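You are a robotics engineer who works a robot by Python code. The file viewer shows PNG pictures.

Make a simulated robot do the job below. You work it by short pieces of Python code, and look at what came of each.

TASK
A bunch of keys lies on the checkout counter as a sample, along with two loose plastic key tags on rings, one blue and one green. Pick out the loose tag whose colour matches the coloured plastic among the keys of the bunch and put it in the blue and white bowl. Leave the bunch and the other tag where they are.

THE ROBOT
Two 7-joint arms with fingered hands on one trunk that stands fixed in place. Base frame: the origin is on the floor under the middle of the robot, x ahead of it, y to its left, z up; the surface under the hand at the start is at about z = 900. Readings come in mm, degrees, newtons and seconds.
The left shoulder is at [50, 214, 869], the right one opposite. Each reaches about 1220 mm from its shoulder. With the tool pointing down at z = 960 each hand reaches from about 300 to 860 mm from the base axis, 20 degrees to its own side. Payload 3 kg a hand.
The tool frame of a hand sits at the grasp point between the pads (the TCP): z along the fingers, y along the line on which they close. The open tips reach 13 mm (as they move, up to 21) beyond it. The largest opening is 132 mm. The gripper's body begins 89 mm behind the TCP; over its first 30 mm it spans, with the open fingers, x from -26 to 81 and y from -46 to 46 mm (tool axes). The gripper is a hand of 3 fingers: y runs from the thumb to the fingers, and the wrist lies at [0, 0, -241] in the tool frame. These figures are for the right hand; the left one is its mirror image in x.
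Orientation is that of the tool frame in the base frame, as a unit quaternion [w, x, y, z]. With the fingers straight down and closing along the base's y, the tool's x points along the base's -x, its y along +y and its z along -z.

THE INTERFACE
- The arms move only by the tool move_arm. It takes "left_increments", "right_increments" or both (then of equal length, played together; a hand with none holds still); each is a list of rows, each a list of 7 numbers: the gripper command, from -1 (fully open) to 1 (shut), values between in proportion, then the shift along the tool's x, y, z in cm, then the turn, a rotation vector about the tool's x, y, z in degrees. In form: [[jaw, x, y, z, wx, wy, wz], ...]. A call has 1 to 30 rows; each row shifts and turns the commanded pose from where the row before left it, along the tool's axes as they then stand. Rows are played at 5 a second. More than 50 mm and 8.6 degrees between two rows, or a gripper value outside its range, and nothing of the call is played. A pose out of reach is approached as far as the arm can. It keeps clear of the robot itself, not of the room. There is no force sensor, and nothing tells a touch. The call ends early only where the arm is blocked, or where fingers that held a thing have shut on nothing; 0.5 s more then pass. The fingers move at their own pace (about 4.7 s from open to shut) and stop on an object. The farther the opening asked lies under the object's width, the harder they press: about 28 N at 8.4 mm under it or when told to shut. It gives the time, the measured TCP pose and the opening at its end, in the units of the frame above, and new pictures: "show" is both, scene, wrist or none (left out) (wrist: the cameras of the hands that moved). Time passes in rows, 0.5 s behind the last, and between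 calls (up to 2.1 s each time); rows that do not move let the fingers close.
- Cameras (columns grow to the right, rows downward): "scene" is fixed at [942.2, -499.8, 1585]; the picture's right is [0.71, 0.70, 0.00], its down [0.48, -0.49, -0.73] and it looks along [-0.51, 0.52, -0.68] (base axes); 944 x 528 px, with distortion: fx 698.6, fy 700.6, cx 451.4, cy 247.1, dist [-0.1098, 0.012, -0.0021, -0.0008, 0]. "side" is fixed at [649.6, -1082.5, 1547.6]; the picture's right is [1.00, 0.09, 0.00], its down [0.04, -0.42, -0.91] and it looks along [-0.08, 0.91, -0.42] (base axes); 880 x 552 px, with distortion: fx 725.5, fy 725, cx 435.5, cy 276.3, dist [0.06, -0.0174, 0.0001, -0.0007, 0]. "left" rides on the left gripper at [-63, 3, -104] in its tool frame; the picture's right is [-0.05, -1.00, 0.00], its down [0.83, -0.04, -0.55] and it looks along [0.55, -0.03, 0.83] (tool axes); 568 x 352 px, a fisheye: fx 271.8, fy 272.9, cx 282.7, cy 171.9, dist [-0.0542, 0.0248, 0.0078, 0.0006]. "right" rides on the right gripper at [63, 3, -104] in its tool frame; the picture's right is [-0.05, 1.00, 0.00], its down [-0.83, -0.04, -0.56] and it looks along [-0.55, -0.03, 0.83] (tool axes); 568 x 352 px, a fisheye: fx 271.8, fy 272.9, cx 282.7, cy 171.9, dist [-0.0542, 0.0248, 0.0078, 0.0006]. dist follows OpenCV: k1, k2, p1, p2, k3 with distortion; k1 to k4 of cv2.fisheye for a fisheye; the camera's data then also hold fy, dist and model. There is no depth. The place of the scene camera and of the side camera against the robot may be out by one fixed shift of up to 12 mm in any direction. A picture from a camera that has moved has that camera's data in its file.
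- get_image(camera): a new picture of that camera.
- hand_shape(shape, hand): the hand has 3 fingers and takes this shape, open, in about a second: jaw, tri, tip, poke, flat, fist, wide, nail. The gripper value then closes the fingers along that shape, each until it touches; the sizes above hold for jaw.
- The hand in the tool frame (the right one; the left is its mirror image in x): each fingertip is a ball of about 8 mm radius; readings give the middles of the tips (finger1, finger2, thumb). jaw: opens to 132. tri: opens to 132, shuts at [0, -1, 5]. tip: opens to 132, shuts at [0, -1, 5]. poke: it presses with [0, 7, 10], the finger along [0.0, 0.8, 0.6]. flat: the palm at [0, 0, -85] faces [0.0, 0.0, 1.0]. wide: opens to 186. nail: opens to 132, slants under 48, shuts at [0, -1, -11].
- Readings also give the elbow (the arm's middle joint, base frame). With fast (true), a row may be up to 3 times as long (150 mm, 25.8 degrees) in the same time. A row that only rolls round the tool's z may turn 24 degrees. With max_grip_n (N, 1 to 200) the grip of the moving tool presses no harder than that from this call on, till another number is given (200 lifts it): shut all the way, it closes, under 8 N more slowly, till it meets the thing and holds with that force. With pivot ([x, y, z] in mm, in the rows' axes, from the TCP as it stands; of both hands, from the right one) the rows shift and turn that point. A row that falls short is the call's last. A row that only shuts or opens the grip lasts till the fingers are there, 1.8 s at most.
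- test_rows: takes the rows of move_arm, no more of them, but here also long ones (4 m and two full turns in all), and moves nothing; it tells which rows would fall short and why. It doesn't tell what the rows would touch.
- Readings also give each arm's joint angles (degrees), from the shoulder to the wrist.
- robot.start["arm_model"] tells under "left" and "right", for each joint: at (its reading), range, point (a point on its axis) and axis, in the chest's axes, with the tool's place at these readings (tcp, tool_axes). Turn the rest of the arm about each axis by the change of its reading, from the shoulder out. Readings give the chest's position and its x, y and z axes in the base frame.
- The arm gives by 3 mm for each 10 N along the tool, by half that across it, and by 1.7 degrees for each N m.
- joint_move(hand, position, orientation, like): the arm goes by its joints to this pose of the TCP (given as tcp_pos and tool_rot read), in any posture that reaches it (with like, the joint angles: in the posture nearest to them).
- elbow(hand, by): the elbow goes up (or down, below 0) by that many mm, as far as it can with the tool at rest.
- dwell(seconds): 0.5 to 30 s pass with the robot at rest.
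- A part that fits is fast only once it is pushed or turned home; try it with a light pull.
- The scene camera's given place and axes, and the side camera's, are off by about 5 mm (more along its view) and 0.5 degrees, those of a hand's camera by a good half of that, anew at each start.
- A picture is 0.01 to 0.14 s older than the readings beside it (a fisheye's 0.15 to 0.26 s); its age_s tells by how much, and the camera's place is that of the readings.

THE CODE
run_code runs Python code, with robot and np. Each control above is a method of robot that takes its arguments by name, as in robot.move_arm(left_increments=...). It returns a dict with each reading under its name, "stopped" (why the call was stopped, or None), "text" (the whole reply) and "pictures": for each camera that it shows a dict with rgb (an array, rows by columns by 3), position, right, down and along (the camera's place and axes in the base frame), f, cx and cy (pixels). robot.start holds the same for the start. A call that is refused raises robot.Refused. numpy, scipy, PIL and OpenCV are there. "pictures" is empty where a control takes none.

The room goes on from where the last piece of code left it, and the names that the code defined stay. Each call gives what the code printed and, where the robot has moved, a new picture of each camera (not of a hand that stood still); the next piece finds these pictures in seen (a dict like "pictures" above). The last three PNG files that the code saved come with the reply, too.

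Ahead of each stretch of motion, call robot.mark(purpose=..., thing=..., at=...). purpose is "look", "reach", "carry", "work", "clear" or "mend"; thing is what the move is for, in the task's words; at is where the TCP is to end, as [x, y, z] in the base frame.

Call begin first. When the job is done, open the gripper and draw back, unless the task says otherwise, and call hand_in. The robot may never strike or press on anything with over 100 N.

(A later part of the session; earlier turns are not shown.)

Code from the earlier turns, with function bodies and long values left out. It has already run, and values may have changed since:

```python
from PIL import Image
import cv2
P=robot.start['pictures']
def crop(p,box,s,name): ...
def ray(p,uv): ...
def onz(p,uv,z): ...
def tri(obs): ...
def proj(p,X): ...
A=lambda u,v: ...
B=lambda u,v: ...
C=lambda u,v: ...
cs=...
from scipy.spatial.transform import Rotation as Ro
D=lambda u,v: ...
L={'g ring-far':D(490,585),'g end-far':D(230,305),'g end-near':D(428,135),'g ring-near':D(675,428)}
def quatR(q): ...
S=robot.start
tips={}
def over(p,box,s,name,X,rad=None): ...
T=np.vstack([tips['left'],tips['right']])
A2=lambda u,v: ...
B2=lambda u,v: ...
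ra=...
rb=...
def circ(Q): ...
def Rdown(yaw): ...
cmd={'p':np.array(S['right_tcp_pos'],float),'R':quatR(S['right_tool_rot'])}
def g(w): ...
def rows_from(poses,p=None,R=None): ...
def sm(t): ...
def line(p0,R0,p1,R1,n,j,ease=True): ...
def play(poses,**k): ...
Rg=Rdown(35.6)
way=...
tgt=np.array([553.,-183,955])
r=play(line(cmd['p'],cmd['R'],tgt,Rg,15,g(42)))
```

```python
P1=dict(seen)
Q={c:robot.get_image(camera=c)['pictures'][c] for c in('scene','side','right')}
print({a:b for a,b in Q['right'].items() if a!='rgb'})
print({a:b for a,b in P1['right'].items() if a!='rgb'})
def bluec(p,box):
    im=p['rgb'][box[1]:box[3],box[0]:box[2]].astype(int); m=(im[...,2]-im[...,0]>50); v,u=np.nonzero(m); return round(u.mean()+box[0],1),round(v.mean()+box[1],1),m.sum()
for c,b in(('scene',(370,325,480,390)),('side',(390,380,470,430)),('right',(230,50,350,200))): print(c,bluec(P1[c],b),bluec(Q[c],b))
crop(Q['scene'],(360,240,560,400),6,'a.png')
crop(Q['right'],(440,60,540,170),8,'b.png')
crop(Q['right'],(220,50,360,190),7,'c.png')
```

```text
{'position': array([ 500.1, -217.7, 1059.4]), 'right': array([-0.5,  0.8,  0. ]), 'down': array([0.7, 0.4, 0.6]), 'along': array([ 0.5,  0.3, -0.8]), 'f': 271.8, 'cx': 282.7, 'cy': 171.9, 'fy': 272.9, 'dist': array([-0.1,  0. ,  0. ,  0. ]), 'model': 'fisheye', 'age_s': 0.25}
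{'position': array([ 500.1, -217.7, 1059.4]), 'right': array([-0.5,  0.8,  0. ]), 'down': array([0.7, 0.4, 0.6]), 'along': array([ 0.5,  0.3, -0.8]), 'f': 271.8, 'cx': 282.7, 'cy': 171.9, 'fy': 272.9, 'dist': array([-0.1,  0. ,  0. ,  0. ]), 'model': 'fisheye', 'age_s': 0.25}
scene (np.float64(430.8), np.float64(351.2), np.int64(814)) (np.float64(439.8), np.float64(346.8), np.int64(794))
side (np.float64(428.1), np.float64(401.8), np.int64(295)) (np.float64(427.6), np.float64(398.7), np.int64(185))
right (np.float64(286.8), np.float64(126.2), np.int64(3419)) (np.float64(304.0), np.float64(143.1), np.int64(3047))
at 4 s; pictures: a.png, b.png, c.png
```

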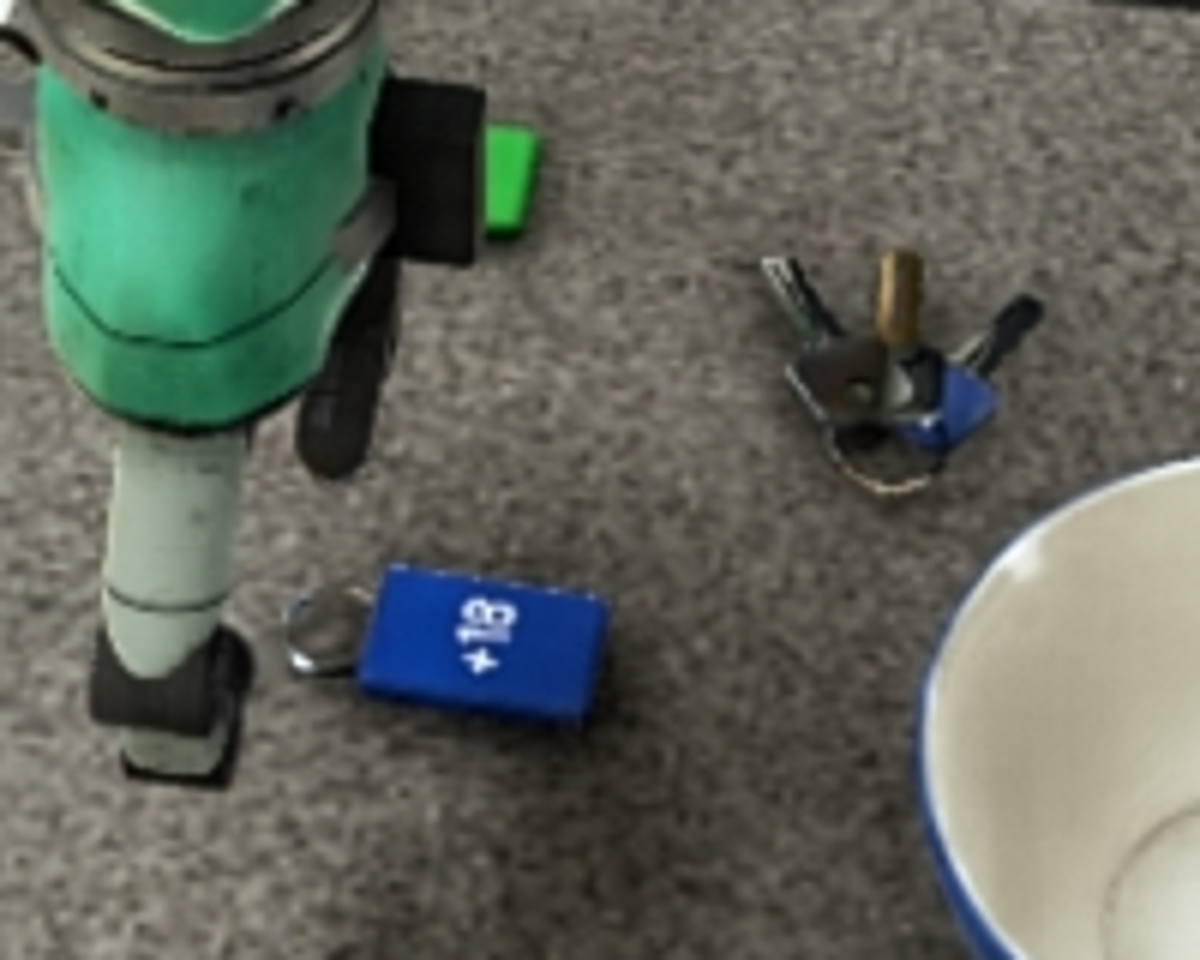

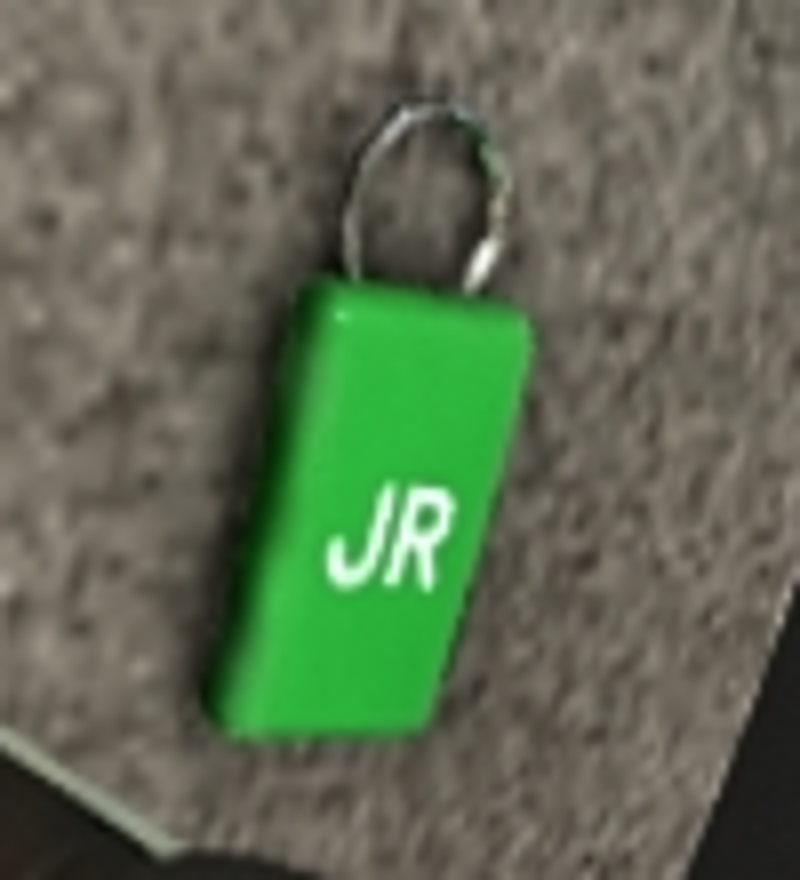

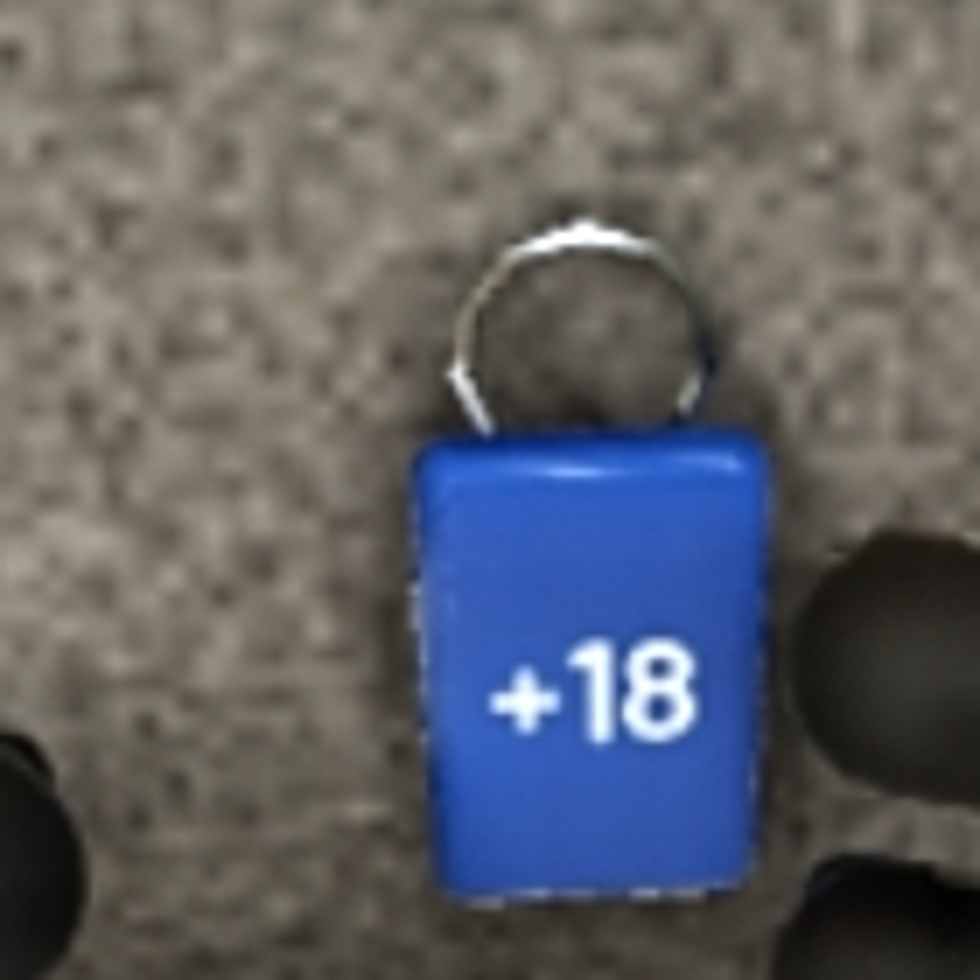

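```python
Q2={}
for c in('scene','side','right'):
    r=robot.get_image(camera=c); Q2[c]=r['pictures'][c]
print(r['text'])
for c,b in(('scene',(370,325,480,390)),('side',(390,380,470,430)),('right',(230,50,350,200))): print(c,bluec(Q[c],b),bluec(Q2[c],b))
E=lambda u,v:(440+(u+.5)/8-.5,60+(v+.5)/8-.5)
F=lambda u,v:(220+(u+.5)/7-.5,50+(v+.5)/7-.5)
def textc(p,uv,rad):
    u,v=int(round(uv[0])),int(round(uv[1])); im=p['rgb'][v-rad:v+rad+1,u-rad:u+rad+1].astype(float)
    w=np.clip(im[...,0]-130,0,None); yy,xx=np.mgrid[-rad:rad+1,-rad:rad+1]; w*= (xx**2+yy**2<=rad**2)
    return (u+(w*xx).sum()/w.sum(),v+(w*yy).sum()/w.sum())
gR0=textc(P['right'],C(785,278),7); gL=textc(P['left'],D(450,360),8); gR1=textc(Q2['right'],E(395,538),10)
gS=textc(P['scene'],A(430,165),7); gD=textc(P['side'],B(288,258),6)
print(gR0,gL,gR1)
print('R0-R1',tri([(P['right'],gR0),(Q2['right'],gR1)]))
print('L-R1',tri([(P['left'],gL),(Q2['right'],gR1)]))
print('L-R0',tri([(P['left'],gL),(P['right'],gR0)]))
print('all',tri([(P['left'],gL),(P['right'],gR0),(Q2['right'],gR1)]))
for z in(903,906,909):
    X=np.array([onz(Q['right'],F(*u),z) for u in[(413,462),(772,450),(750,892),(440,902)]]);print(z,X,X.mean(0),np.linalg.norm(X-np.roll(X,1,0),axis=1))
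    d=X[2]+X[3]-X[0]-X[1];print(np.degrees(np.arctan2(d[1],d[0])))
crop(Q2['right'],(0,0,568,352),2,'c.png')
```

```text
taken
scene (np.float64(439.8), np.float64(346.8), np.int64(794)) (np.float64(439.8), np.float64(346.8), np.int64(795))
side (np.float64(427.6), np.float64(398.7), np.int64(185)) (np.float64(427.8), np.float64(398.7), np.int64(187))
right (np.float64(304.0), np.float64(143.1), np.int64(3047)) (np.float64(304.0), np.float64(143.1), np.int64(3040))
(np.float64(431.5751219512195), np.float64(38.66926829268293)) (np.float64(346.80285343709465), np.float64(30.118677042801558)) (np.float64(489.4306642584788), np.float64(126.70218743728678))
R0-R1 (array([462.5, -47.4, 902.4]), [1.7, 1.7])
L-R1 (array([463.1, -49. , 905.5]), [1.1, 1.1])
L-R0 (array([461.4, -49.5, 903.4]), [0.4, 0.4])
all (array([462.3, -49.1, 904.4]), [0.5, 1.6, 2.0])
903 [[ 553.9 -186.4  903. ]
 [ 535.5 -160.3  903. ]
 [ 574.6 -133.4  903. ]
 [ 592.3 -159.2  903. ]] [ 564.  -159.8  903. ] [47.  31.9 47.4 31.3]
34.89952832701013
906 [[ 552.8 -187.   906. ]
 [ 534.8 -161.4  906. ]
 [ 573.1 -135.   906. ]
 [ 590.5 -160.3  906. ]] [ 562.8 -160.9  906. ] [46.1 31.3 46.5 30.7]
34.89952832701008
909 [[ 551.8 -187.6  909. ]
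 [ 534.1 -162.5  909. ]
 [ 571.7 -136.6  909. ]
 [ 588.7 -161.5  909. ]] [ 561.6 -162.   909. ] [45.2 30.7 45.6 30.1]
34.899528327010124
at 4 s; pictures: c.png
```

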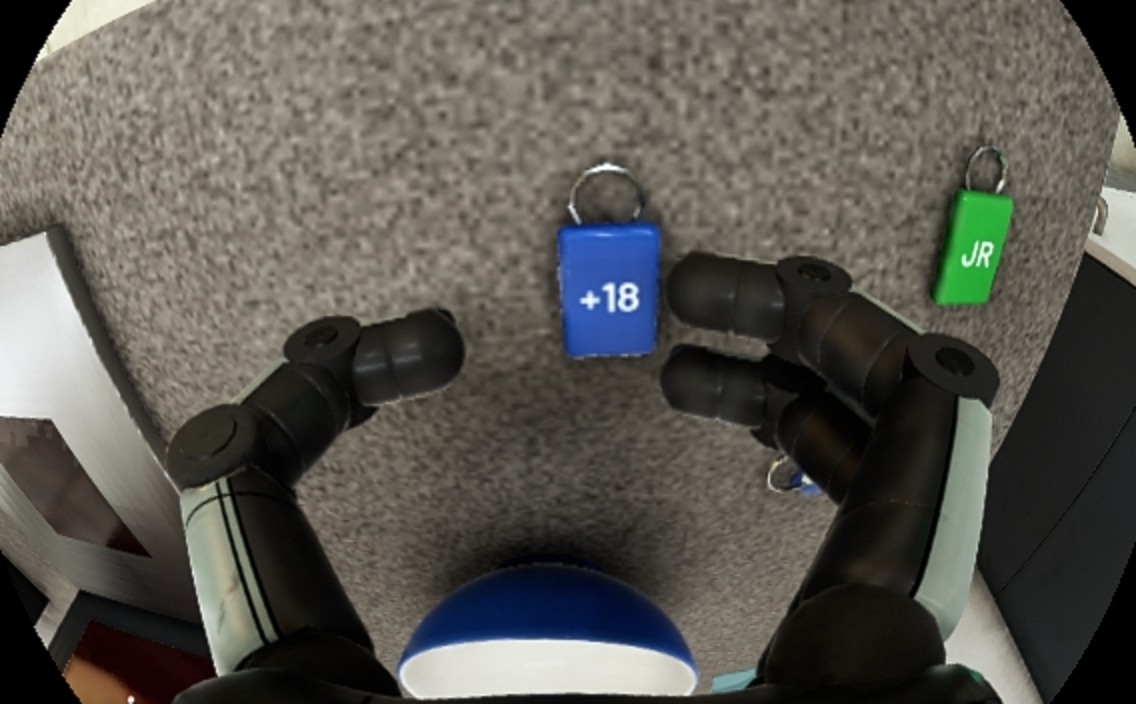

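```python
bS0=textc(P['scene'],A(283,728),8); bS1=textc(Q2['scene'],A(485,635),8)
bR0=textc(P['right'],C(295,758),8); bR1=textc(Q2['right'],F(600,695),18)
print(bS0,bS1,bR0,bR1)
for z in(902,905,908):
    print(z,'scene',onz(P['scene'],bS0,z),onz(Q2['scene'],bS1,z),'g',onz(P['scene'],gS,z))
    print(z,'hand ',onz(P['right'],bR0,z),onz(Q2['right'],bR1,z),'g',onz(P['right'],gR0,z),onz(Q2['right'],gR1,z))
# rectified top views
def rect(p,z,x0=400,x1=720,y0=-300,y1=20,s=3):
    xs,ys=np.meshgrid(np.arange(x0,x1,1/s),np.arange(y1,y0,-1/s)); X=np.c_[xs.ravel(),ys.ravel(),np.full(xs.size,z)]
    uv=proj(p,X).astype(np.float32); return cv2.remap(p['rgb'],uv[:,0].reshape(xs.shape),uv[:,1].reshape(xs.shape),cv2.INTER_CUBIC)
Image.fromarray(np.hstack([rect(P['right'],905,s=2),rect(Q2['right'],905,s=2)])).save('a.png')
Image.fromarray(np.hstack([rect(P['scene'],905,s=2),rect(Q2['scene'],905,s=2)])).save('b.png')
crop(Q2['side'],(340,310,480,430),8,'c.png')
```

```text
(np.float64(406.8096208724011), np.float64(360.2837342030167)) (np.float64(440.0401891252955), np.float64(344.38652482269504)) (np.float64(362.2644679527069), np.float64(106.95644057249534)) (np.float64(307.6207198598503), np.float64(148.15583691670648))
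902 scene [ 534.1 -164.8  902. ] [ 545.3 -118.7  902. ] g [437.8 -30.7 902. ]
902 hand  [ 553.8 -179.2  902. ] [ 563.5 -157.8  902. ] g [461.2 -48.6 902. ] [463.5 -45.2 902. ]
905 scene [ 535.9 -166.2  905. ] [ 547.  -120.4  905. ] g [440.  -32.8 905. ]
905 hand  [ 552.6 -179.8  905. ] [ 562.3 -158.9  905. ] g [460.7 -50.3 905. ] [464.2 -48.5 905. ]
908 scene [ 537.7 -167.7  908. ] [ 548.8 -122.1  908. ] g [442.2 -34.8 908. ]
908 hand  [ 551.3 -180.5  908. ] [ 561. -160.  908.] g [460.1 -52.  908. ] [464.8 -51.8 908. ]
at 4 s; pictures: a.png, b.png, c.png
```

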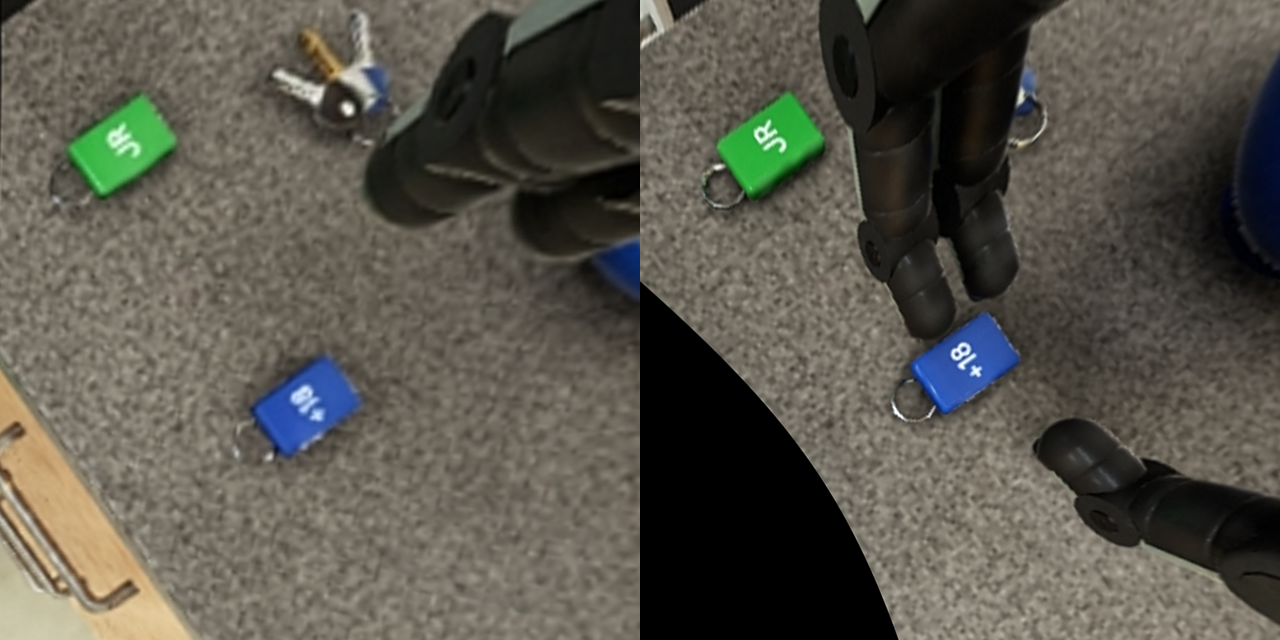

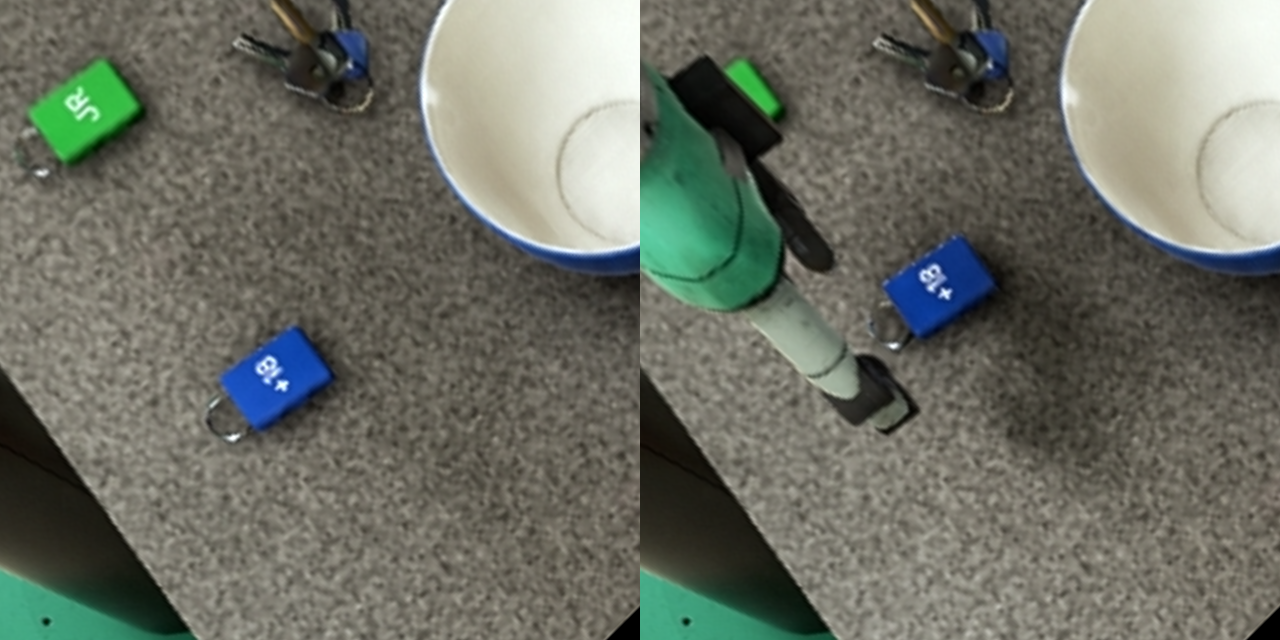

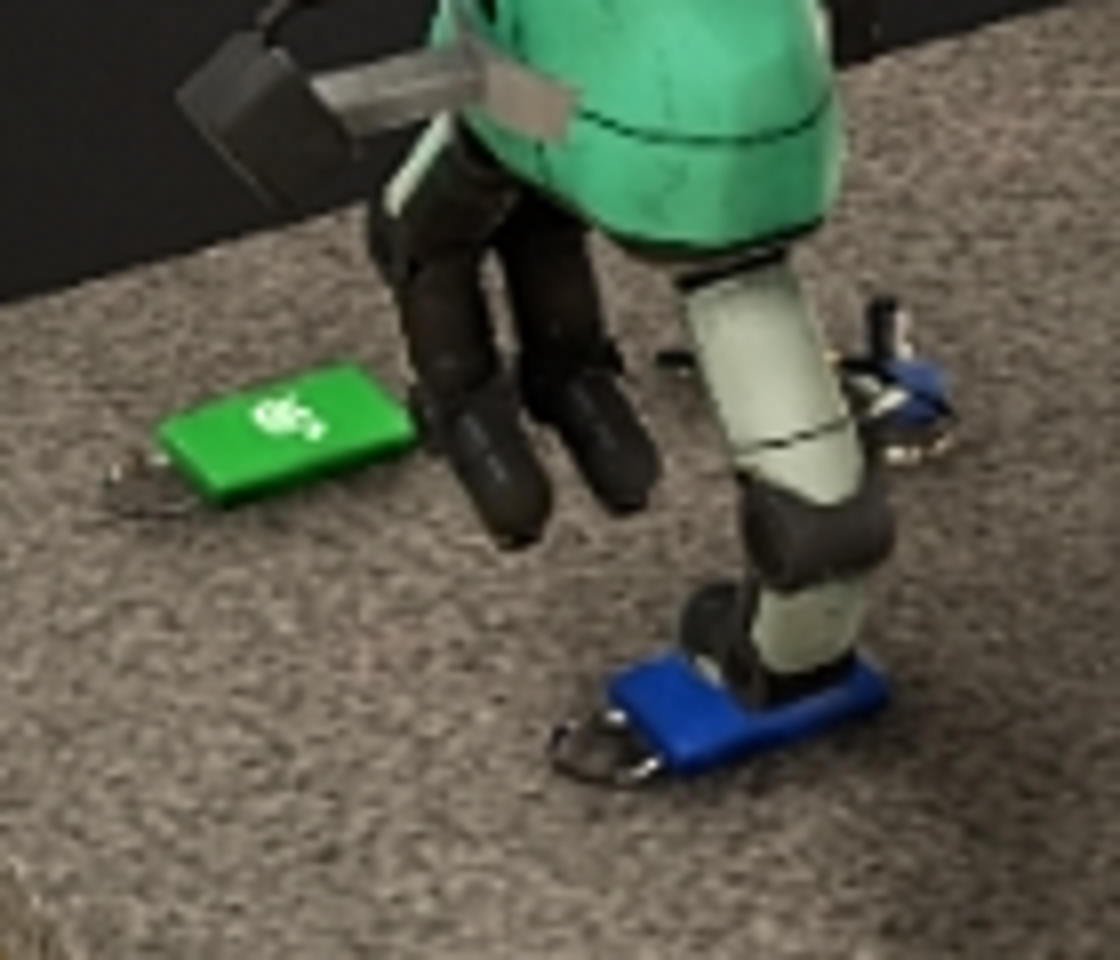

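```python
r=robot.dwell(seconds=1.0); print(r['t'],r['right_tcp_pos'],r['right_tool_rot'],r['right_width'],r['right_fingertips'])
Q3={c:robot.get_image(camera=c)['pictures'][c] for c in('scene','side','right')}
cS=bluec(Q3['scene'],(370,325,500,390)); cR=bluec(Q3['right'],(230,50,385,250)); print(cS,cR)
print(onz(Q3['scene'],textc(Q3['scene'],(cS[0],cS[1]-2),8),905))
Image.fromarray(np.hstack([rect(Q3['scene'],905,s=2),rect(Q3['right'],905,s=2)])).save('a.png')
crop(Q3['right'],(260,90,400,230),7,'c.png')
```

```text
5.5 [552.2, -184.2, 954.0] [-0.002, -0.304, 0.953, 0.0] 39.7 [[12.1, 29.1, -11.5], [-12.1, 28.8, -11.0], [-0.1, -29.9, -12.0]]
(np.float64(443.0), np.float64(345.3), np.int64(797)) (np.float64(324.3), np.float64(170.0), np.int64(1316))
[ 547.8 -115.4  905. ]
at 5 s; pictures: scene, side, a.png, c.png
```

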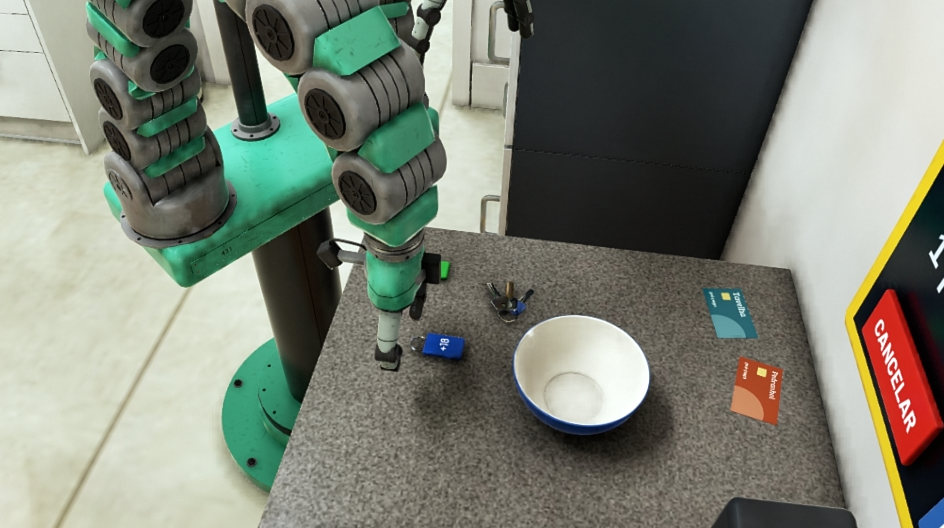

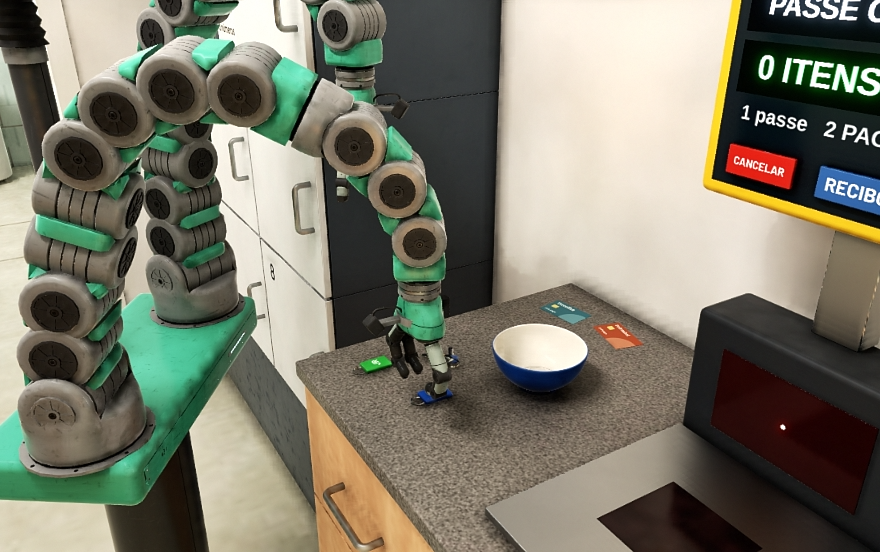

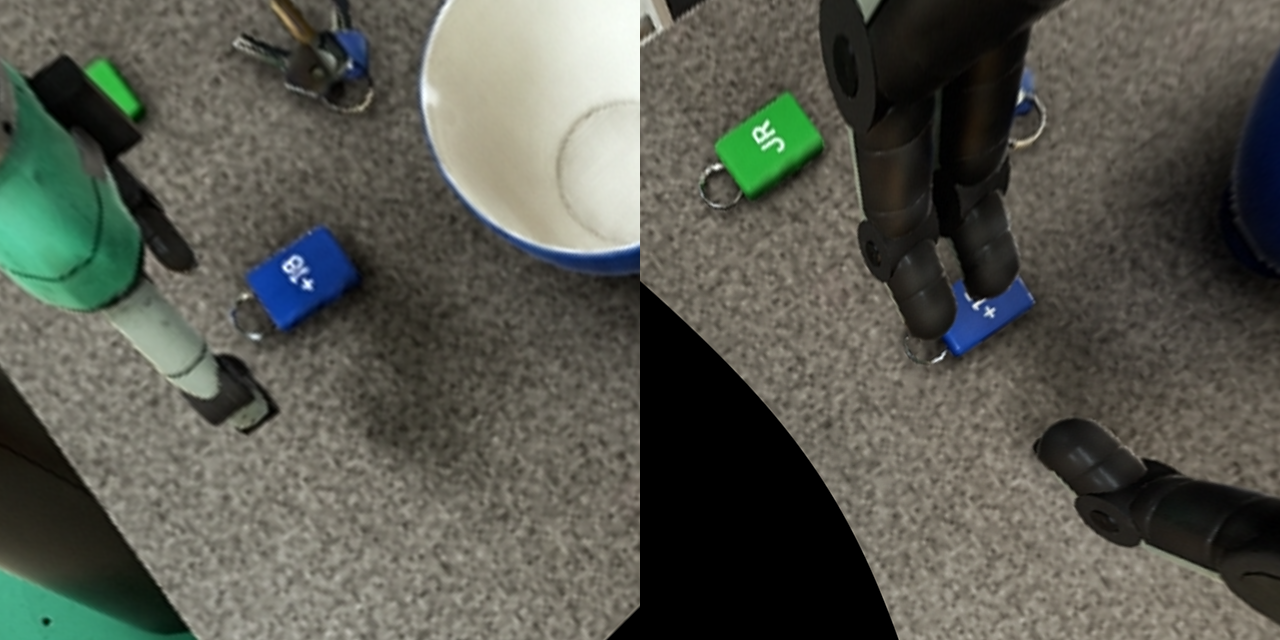

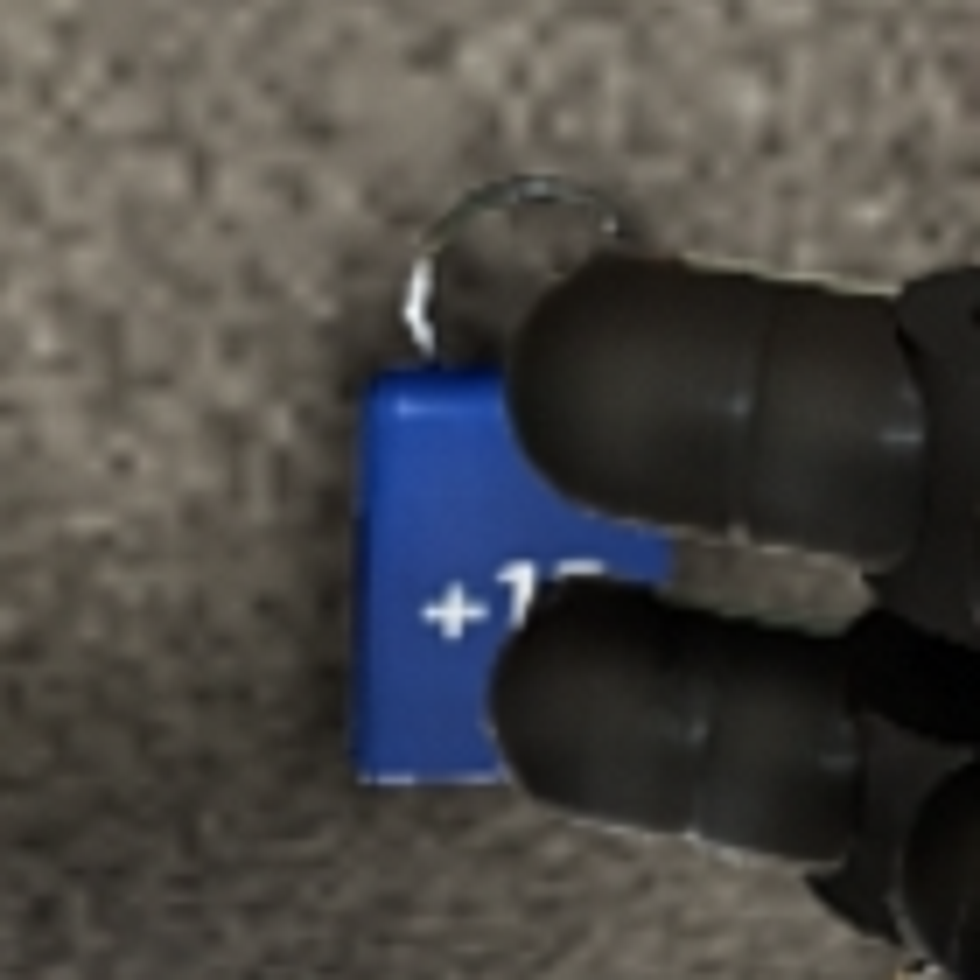

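```python
G=lambda u,v:(260+(u+.5)/7-.5,90+(v+.5)/7-.5)
z=905
c0=np.array([onz(Q['right'],F(*u),z) for u in[(413,462),(772,450),(750,892),(440,902)]]).mean(0)
sh=onz(Q3['right'],G(453,612),z)-onz(Q['right'],F(524,702),z)
print(c0,sh,c0+sh)
a=onz(Q3['right'],G(368,395),z);b=onz(Q3['right'],G(358,783),z);e=onz(Q3['right'],G(675,560),z)
d=(b-a)/np.linalg.norm(b-a);n=np.array([-d[1],d[0],0]);print(a,b,np.degrees(np.arctan2(d[1],d[0])),(e-a)@n,(a+b)/2+n*((e-a)@n)/2)
print(bluec(seen['scene'],(370,325,500,390)))
# counter height from texture matching between the two right hand pictures
for zz in range(890,908,2):
    I=cv2.cvtColor(rect(P['right'],zz,450,520,-190,-90,2),cv2.COLOR_RGB2GRAY).astype(np.float32)
    J=cv2.cvtColor(rect(Q3['right'],zz,462,498,-165,-105,2),cv2.COLOR_RGB2GRAY).astype(np.float32)
    m=cv2.matchTemplate(I,cv2.GaussianBlur(J,(0,0),1.2),cv2.TM_CCOEFF_NORMED);_,mx,_,lo=cv2.minMaxLoc(m)
    I2=cv2.cvtColor(rect(P['right'],zz,560,660,-320,-220,2),cv2.COLOR_RGB2GRAY).astype(np.float32)
    J2=cv2.cvtColor(rect(Q3['right'],zz,572,602,-300,-240,2),cv2.COLOR_RGB2GRAY).astype(np.float32)
    m=cv2.matchTemplate(I2,cv2.GaussianBlur(J2,(0,0),1.2),cv2.TM_CCOEFF_NORMED);_,mx2,_,lo2=cv2.minMaxLoc(m)
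    print(zz,round(mx,2),lo[0]/2-12,15-lo[1]/2,'|',round(mx2,2),lo2[0]/2-12,20-lo2[1]/2)
```

```text
[ 563.2 -160.6  905. ] [ 6.8 29.6  0. ] [ 570. -131.  905.]
[ 559.5 -157.3  905. ] [ 597.6 -131.1  905. ] 34.51854219367509 31.439211457137255 [ 569.7 -131.2  905. ]
(np.float64(443.0), np.float64(345.3), np.int64(802))
890 0.89 0.0 -3.0 | 0.85 -4.0 2.0
892 0.91 -0.5 -2.5 | 0.88 -4.0 1.0
894 0.93 -1.5 -2.5 | 0.9 -4.0 0.5
896 0.95 -2.0 -2.0 | 0.91 -4.0 0.0
898 0.95 -3.0 -1.5 | 0.92 -4.0 -0.5
900 0.95 -3.5 -1.0 | 0.93 -3.5 -1.5
902 0.95 -4.0 -1.0 | 0.94 -3.5 -2.0
904 0.94 -5.0 -0.5 | 0.94 -3.5 -2.5
906 0.92 -5.5 0.0 | 0.92 -3.5 -3.0
at 5 s; pictures: none, as the robot has not moved
```

```python
def bez(pts,R0,R1,n,j):
    pts=[np.array(p,float) for p in pts]; rv=(R0.inv()*R1).as_rotvec()
    def ev(t):
        q=pts
        while len(q)>1:q=[a+(b-a)*t for a,b in zip(q,q[1:])]
        return q[0]
    T=np.linspace(0,1,400);X=np.array([ev(t) for t in T]);s=np.r_[0,np.cumsum(np.linalg.norm(np.diff(X,axis=0),axis=1))];s/=s[-1]
    return [(ev(np.interp(sm(i/n),s,T)),R0*Ro.from_rotvec(rv*sm(i/n)),j) for i in range(1,n+1)]
Rg=Rdown(35)
tgt=np.array([569.8,-130.2,912])
robot.mark(purpose='reach',thing='blue key tag',at=tgt.tolist())
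r=play(bez([cmd['p'],[568,-135,948],tgt],cmd['R'],Rg,7,g(42)))
```

```text
{'stopped': None, 't': 7.1, 'right_tcp_pos': [569.8, -131.5, 913.9], 'right_tool_rot': [-0.004, -0.299, 0.954, 0.0], 'right_width': 39.7, 'right_shape': 'nail', 'right_fingertips': [[12.1, 29.1, -11.5], [-12.1, 28.8, -11.0], [-0.1, -29.9, -12.0]], 'right_joint angles': [-10.8, 8.6, 1.9, 24.3, -4.2, 19.1, -113.4], 'right_elbow': [384.3, -165.3, 1365.3], "right joints allow a turn about the tool's z of": [310.0, -70.0]}
at 7 s; pictures: scene, right, side
```

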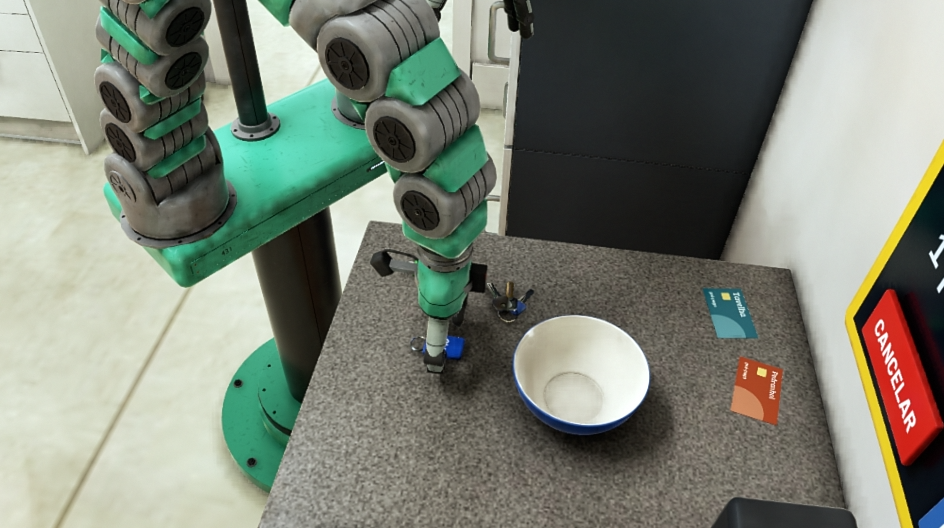

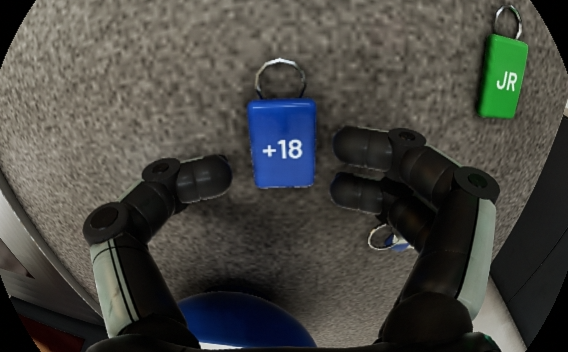

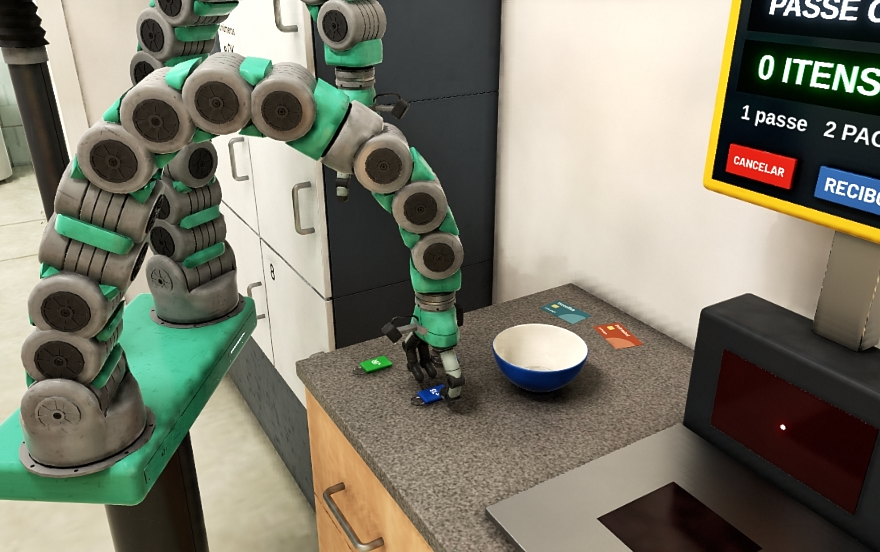

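```python
P4=dict(seen); R4=robot.get_image(camera='right')['pictures']['right']
t4=textc(R4,(282,150),22)
t3=onz(Q['right'],bR1,905)+sh
print(onz(R4,t4,905),t3)
pl=textc(R4,(269,151),6); print(pl,tri([(R4,pl),(Q3['right'],G(453,612))]))
g4=textc(R4,(507,82),12); print(tri([(R4,g4),(P['left'],gL)]),tri([(R4,g4),(P['right'],gR0)]),tri([(R4,g4),(Q3['right'],textc(Q3['right'],gR1,10))]))
Rm=quatR(r['right_tool_rot']);pm=np.array(r['right_tcp_pos'])
over(R4,(170,40,400,230),5,'a.png',Rm.apply(r['right_fingertips'])+pm,8)
crop(P4['side'],(390,340,490,430),10,'b.png')
im=R4['rgb'].astype(int);m=((im[...,2]-im[...,0])>35).astype(np.uint8);m[:80]=0;m[200:]=0;m[:,:235]=0;m[:,328:]=0
cn=max(cv2.findContours(m,cv2.RETR_EXTERNAL,cv2.CHAIN_APPROX_NONE)[0],key=len)[:,0]
for z in(902,905,908):
    X=np.array([onz(R4,u,z) for u in cn]);Xt=Rm.inv().apply(X-pm);print(z,Xt.min(0),Xt.max(0),cv2.minAreaRect(X[:,:2].astype(np.float32)))
for zz in range(892,906,2):
    o=[]
    for (x0,x1,y0,y1) in[(470,510,-170,-110),(510,560,-230,-190)]:
        I=cv2.cvtColor(rect(Q3['right'],zz,x0-8,x1+8,y0-8,y1+8,4),cv2.COLOR_RGB2GRAY).astype(np.float32)
        J=cv2.cvtColor(rect(R4,zz,x0,x1,y0,y1,4),cv2.COLOR_RGB2GRAY).astype(np.float32)
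        _,mx,_,lo=cv2.minMaxLoc(cv2.matchTemplate(I,J,cv2.TM_CCOEFF_NORMED));o.append((round(mx,2),lo[0]/4-8,8-lo[1]/4))
    print(zz,o)
```

```text
[ 568.4 -129.7  905. ] [ 569.  -129.3  905. ]
(np.float64(268.88340473086237), np.float64(150.43825665859563)) (array([ 573.9, -136.2,  905.5]), [0.5, 0.5])
(array([462.7, -49.3, 903.7]), [0.9, 0.9]) (array([461.9, -46.9, 900.5]), [0.8, 0.8]) (array([463.4, -48.6, 904.3]), [0.9, 0.9])
902 [-24.8 -15.6  11.7] [24.5 16.7 12.1] ((569.6142578125, -131.09971618652344), (49.114376068115234, 31.939250946044922), 33.694725036621094)
905 [-22.5 -15.1   8.7] [25.5 16.4  9.1] ((568.255615234375, -131.94252014160156), (47.84855651855469, 31.116069793701172), 33.69467544555664)
908 [-20.2 -14.6   5.7] [26.5 16.   6.1] ((566.8970947265625, -132.78530883789062), (46.582786560058594, 30.29288673400879), 33.69470977783203)
892 [(0.16, 0.5, 1.75), (0.15, -8.0, -4.0)]
894 [(0.16, 0.25, 1.25), (0.15, -8.0, -4.25)]
896 [(0.15, 0.0, 0.75), (0.15, -8.0, -4.0)]
898 [(0.14, -0.25, 0.25), (0.14, -8.0, -3.75)]
900 [(0.14, -0.5, -0.25), (0.14, -8.0, -3.75)]
902 [(0.13, -1.0, -0.75), (0.14, -8.0, -3.75)]
904 [(0.12, -1.25, -1.25), (0.13, -8.0, -4.0)]
at 7 s; pictures: a.png, b.png
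```

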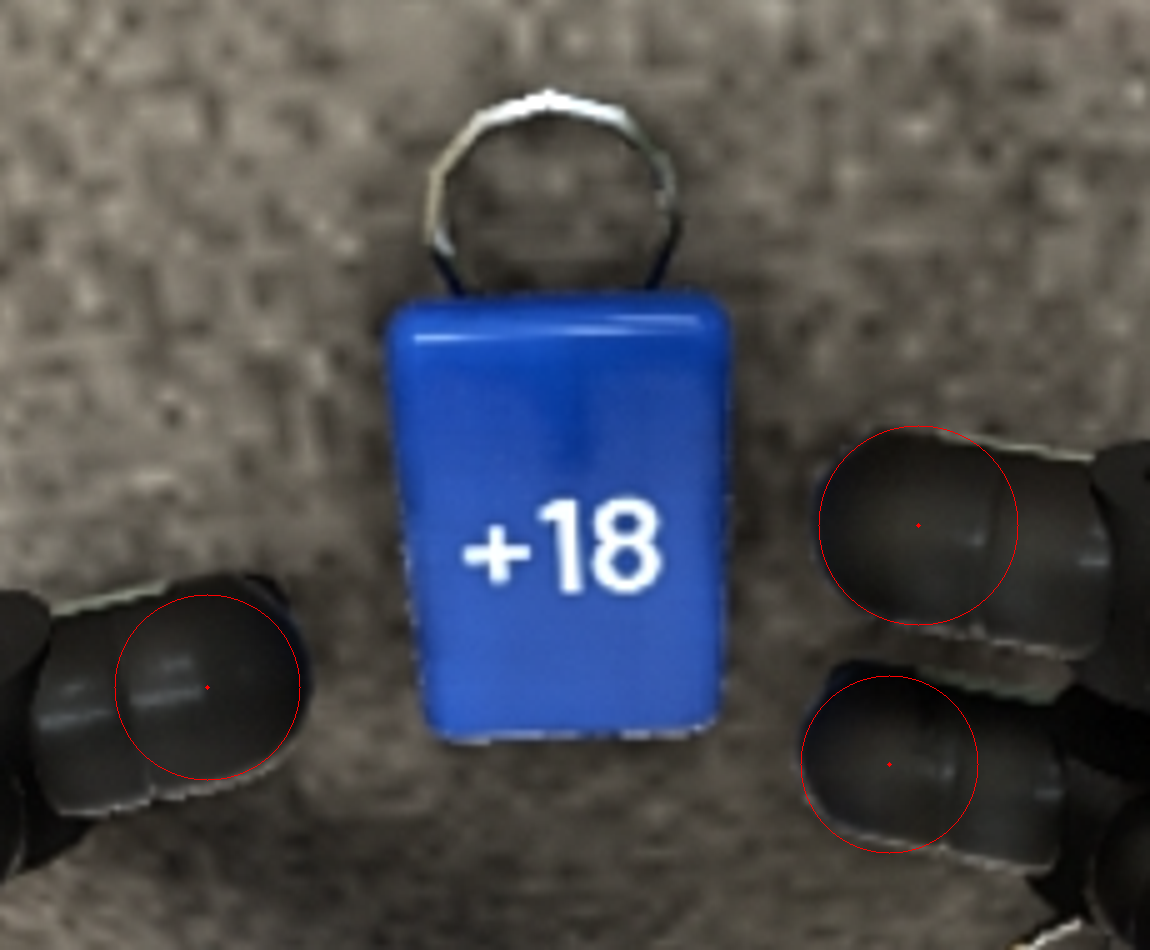

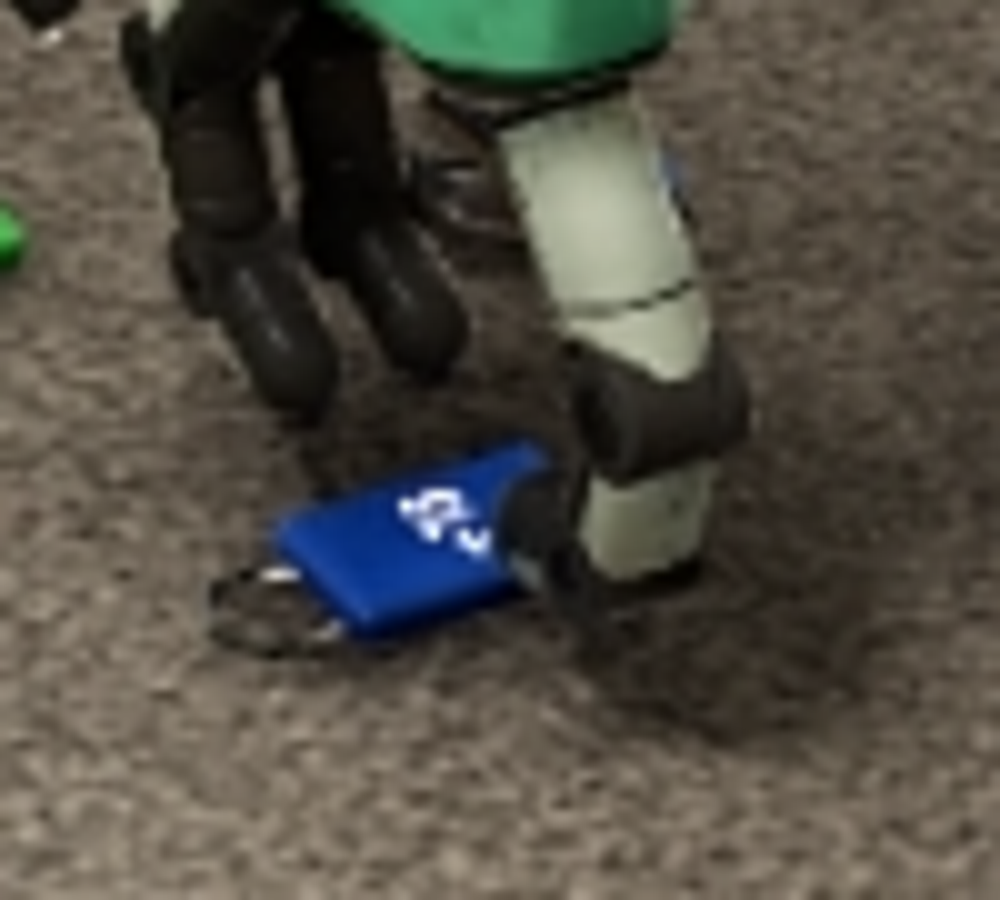

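```python
tgt=np.array([568.6,-130.0,894.0])
robot.mark(purpose='reach',thing='blue key tag',at=tgt.tolist())
r=play(line(cmd['p'],cmd['R'],tgt,Rdown(34.5),5,g(42)))
```

```text
{'stopped': None, 't': 8.3, 'right_tcp_pos': [569.9, -129.7, 895.4], 'right_tool_rot': [0.002, -0.295, 0.955, 0.002], 'right_width': 40.4, 'right_shape': 'nail', 'right_fingertips': [[12.1, 27.8, -11.6], [-12.1, 28.8, -11.0], [-0.1, -29.9, -12.0]], 'right_joint angles': [-10.7, 8.8, 2.1, 24.9, -4.3, 18.0, -113.0], 'right_elbow': [390.2, -168.7, 1353.7], "right joints allow a turn about the tool's z of": [310.0, -80.0]}
at 8 s; pictures: scene, right, side
```

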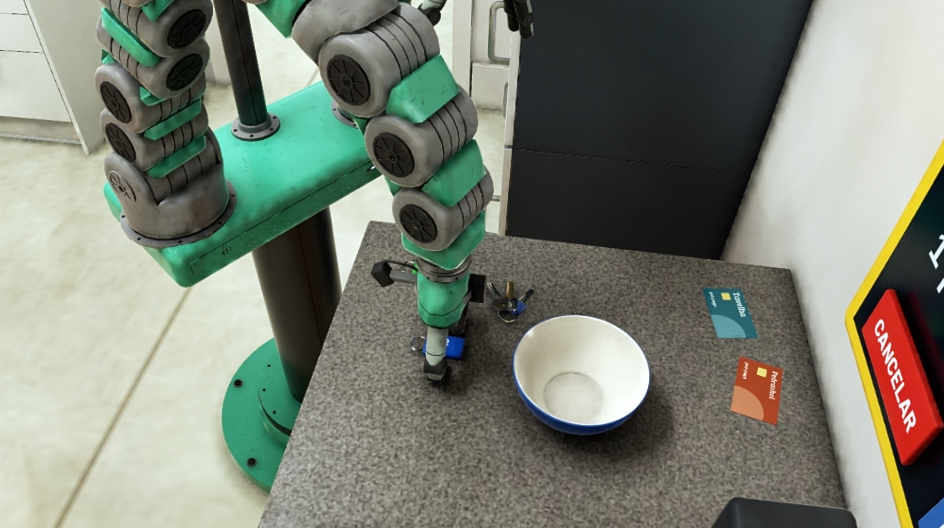

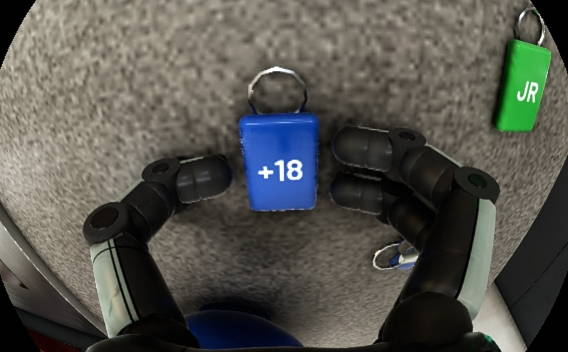

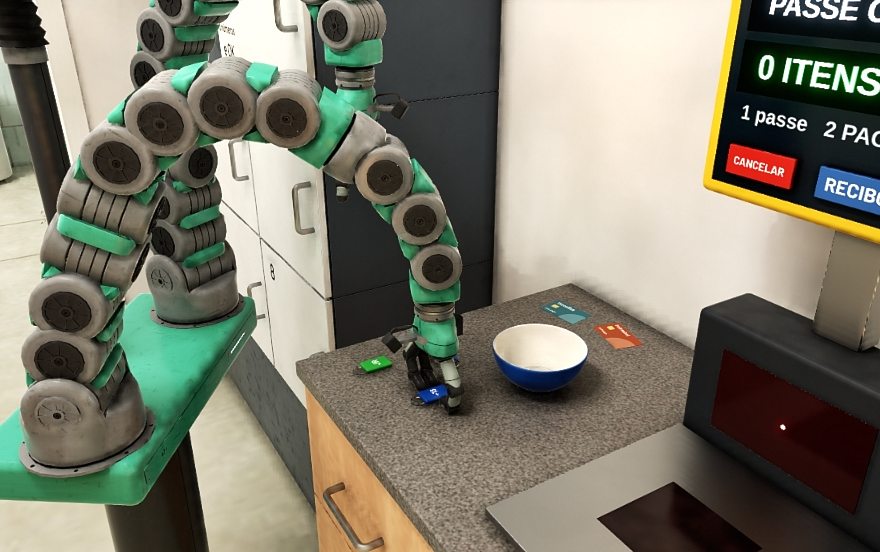

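```python
robot.mark(purpose='reach',thing='blue key tag',at=cmd['p'].tolist())
r=play([(cmd['p'],cmd['R'],1.0)],max_grip_n=5)
```

```text
{'stopped': None, 't': 9.6, 'right_tcp_pos': [570.3, -131.9, 895.6], 'right_tool_rot': [0.002, -0.295, 0.955, 0.002], 'right_width': 29.9, 'right_shape': 'nail', 'right_fingertips': [[12.7, 21.3, -12.4], [-11.8, 21.0, -11.1], [0.1, -24.4, -13.2]], 'right_joint angles': [-10.7, 8.9, 2.1, 24.9, -4.3, 17.9, -113.0], 'right_elbow': [390.5, -166.4, 1353.4], "right joints allow a turn about the tool's z of": [310.0, -80.0]}
at 10 s; pictures: scene, right, side
```

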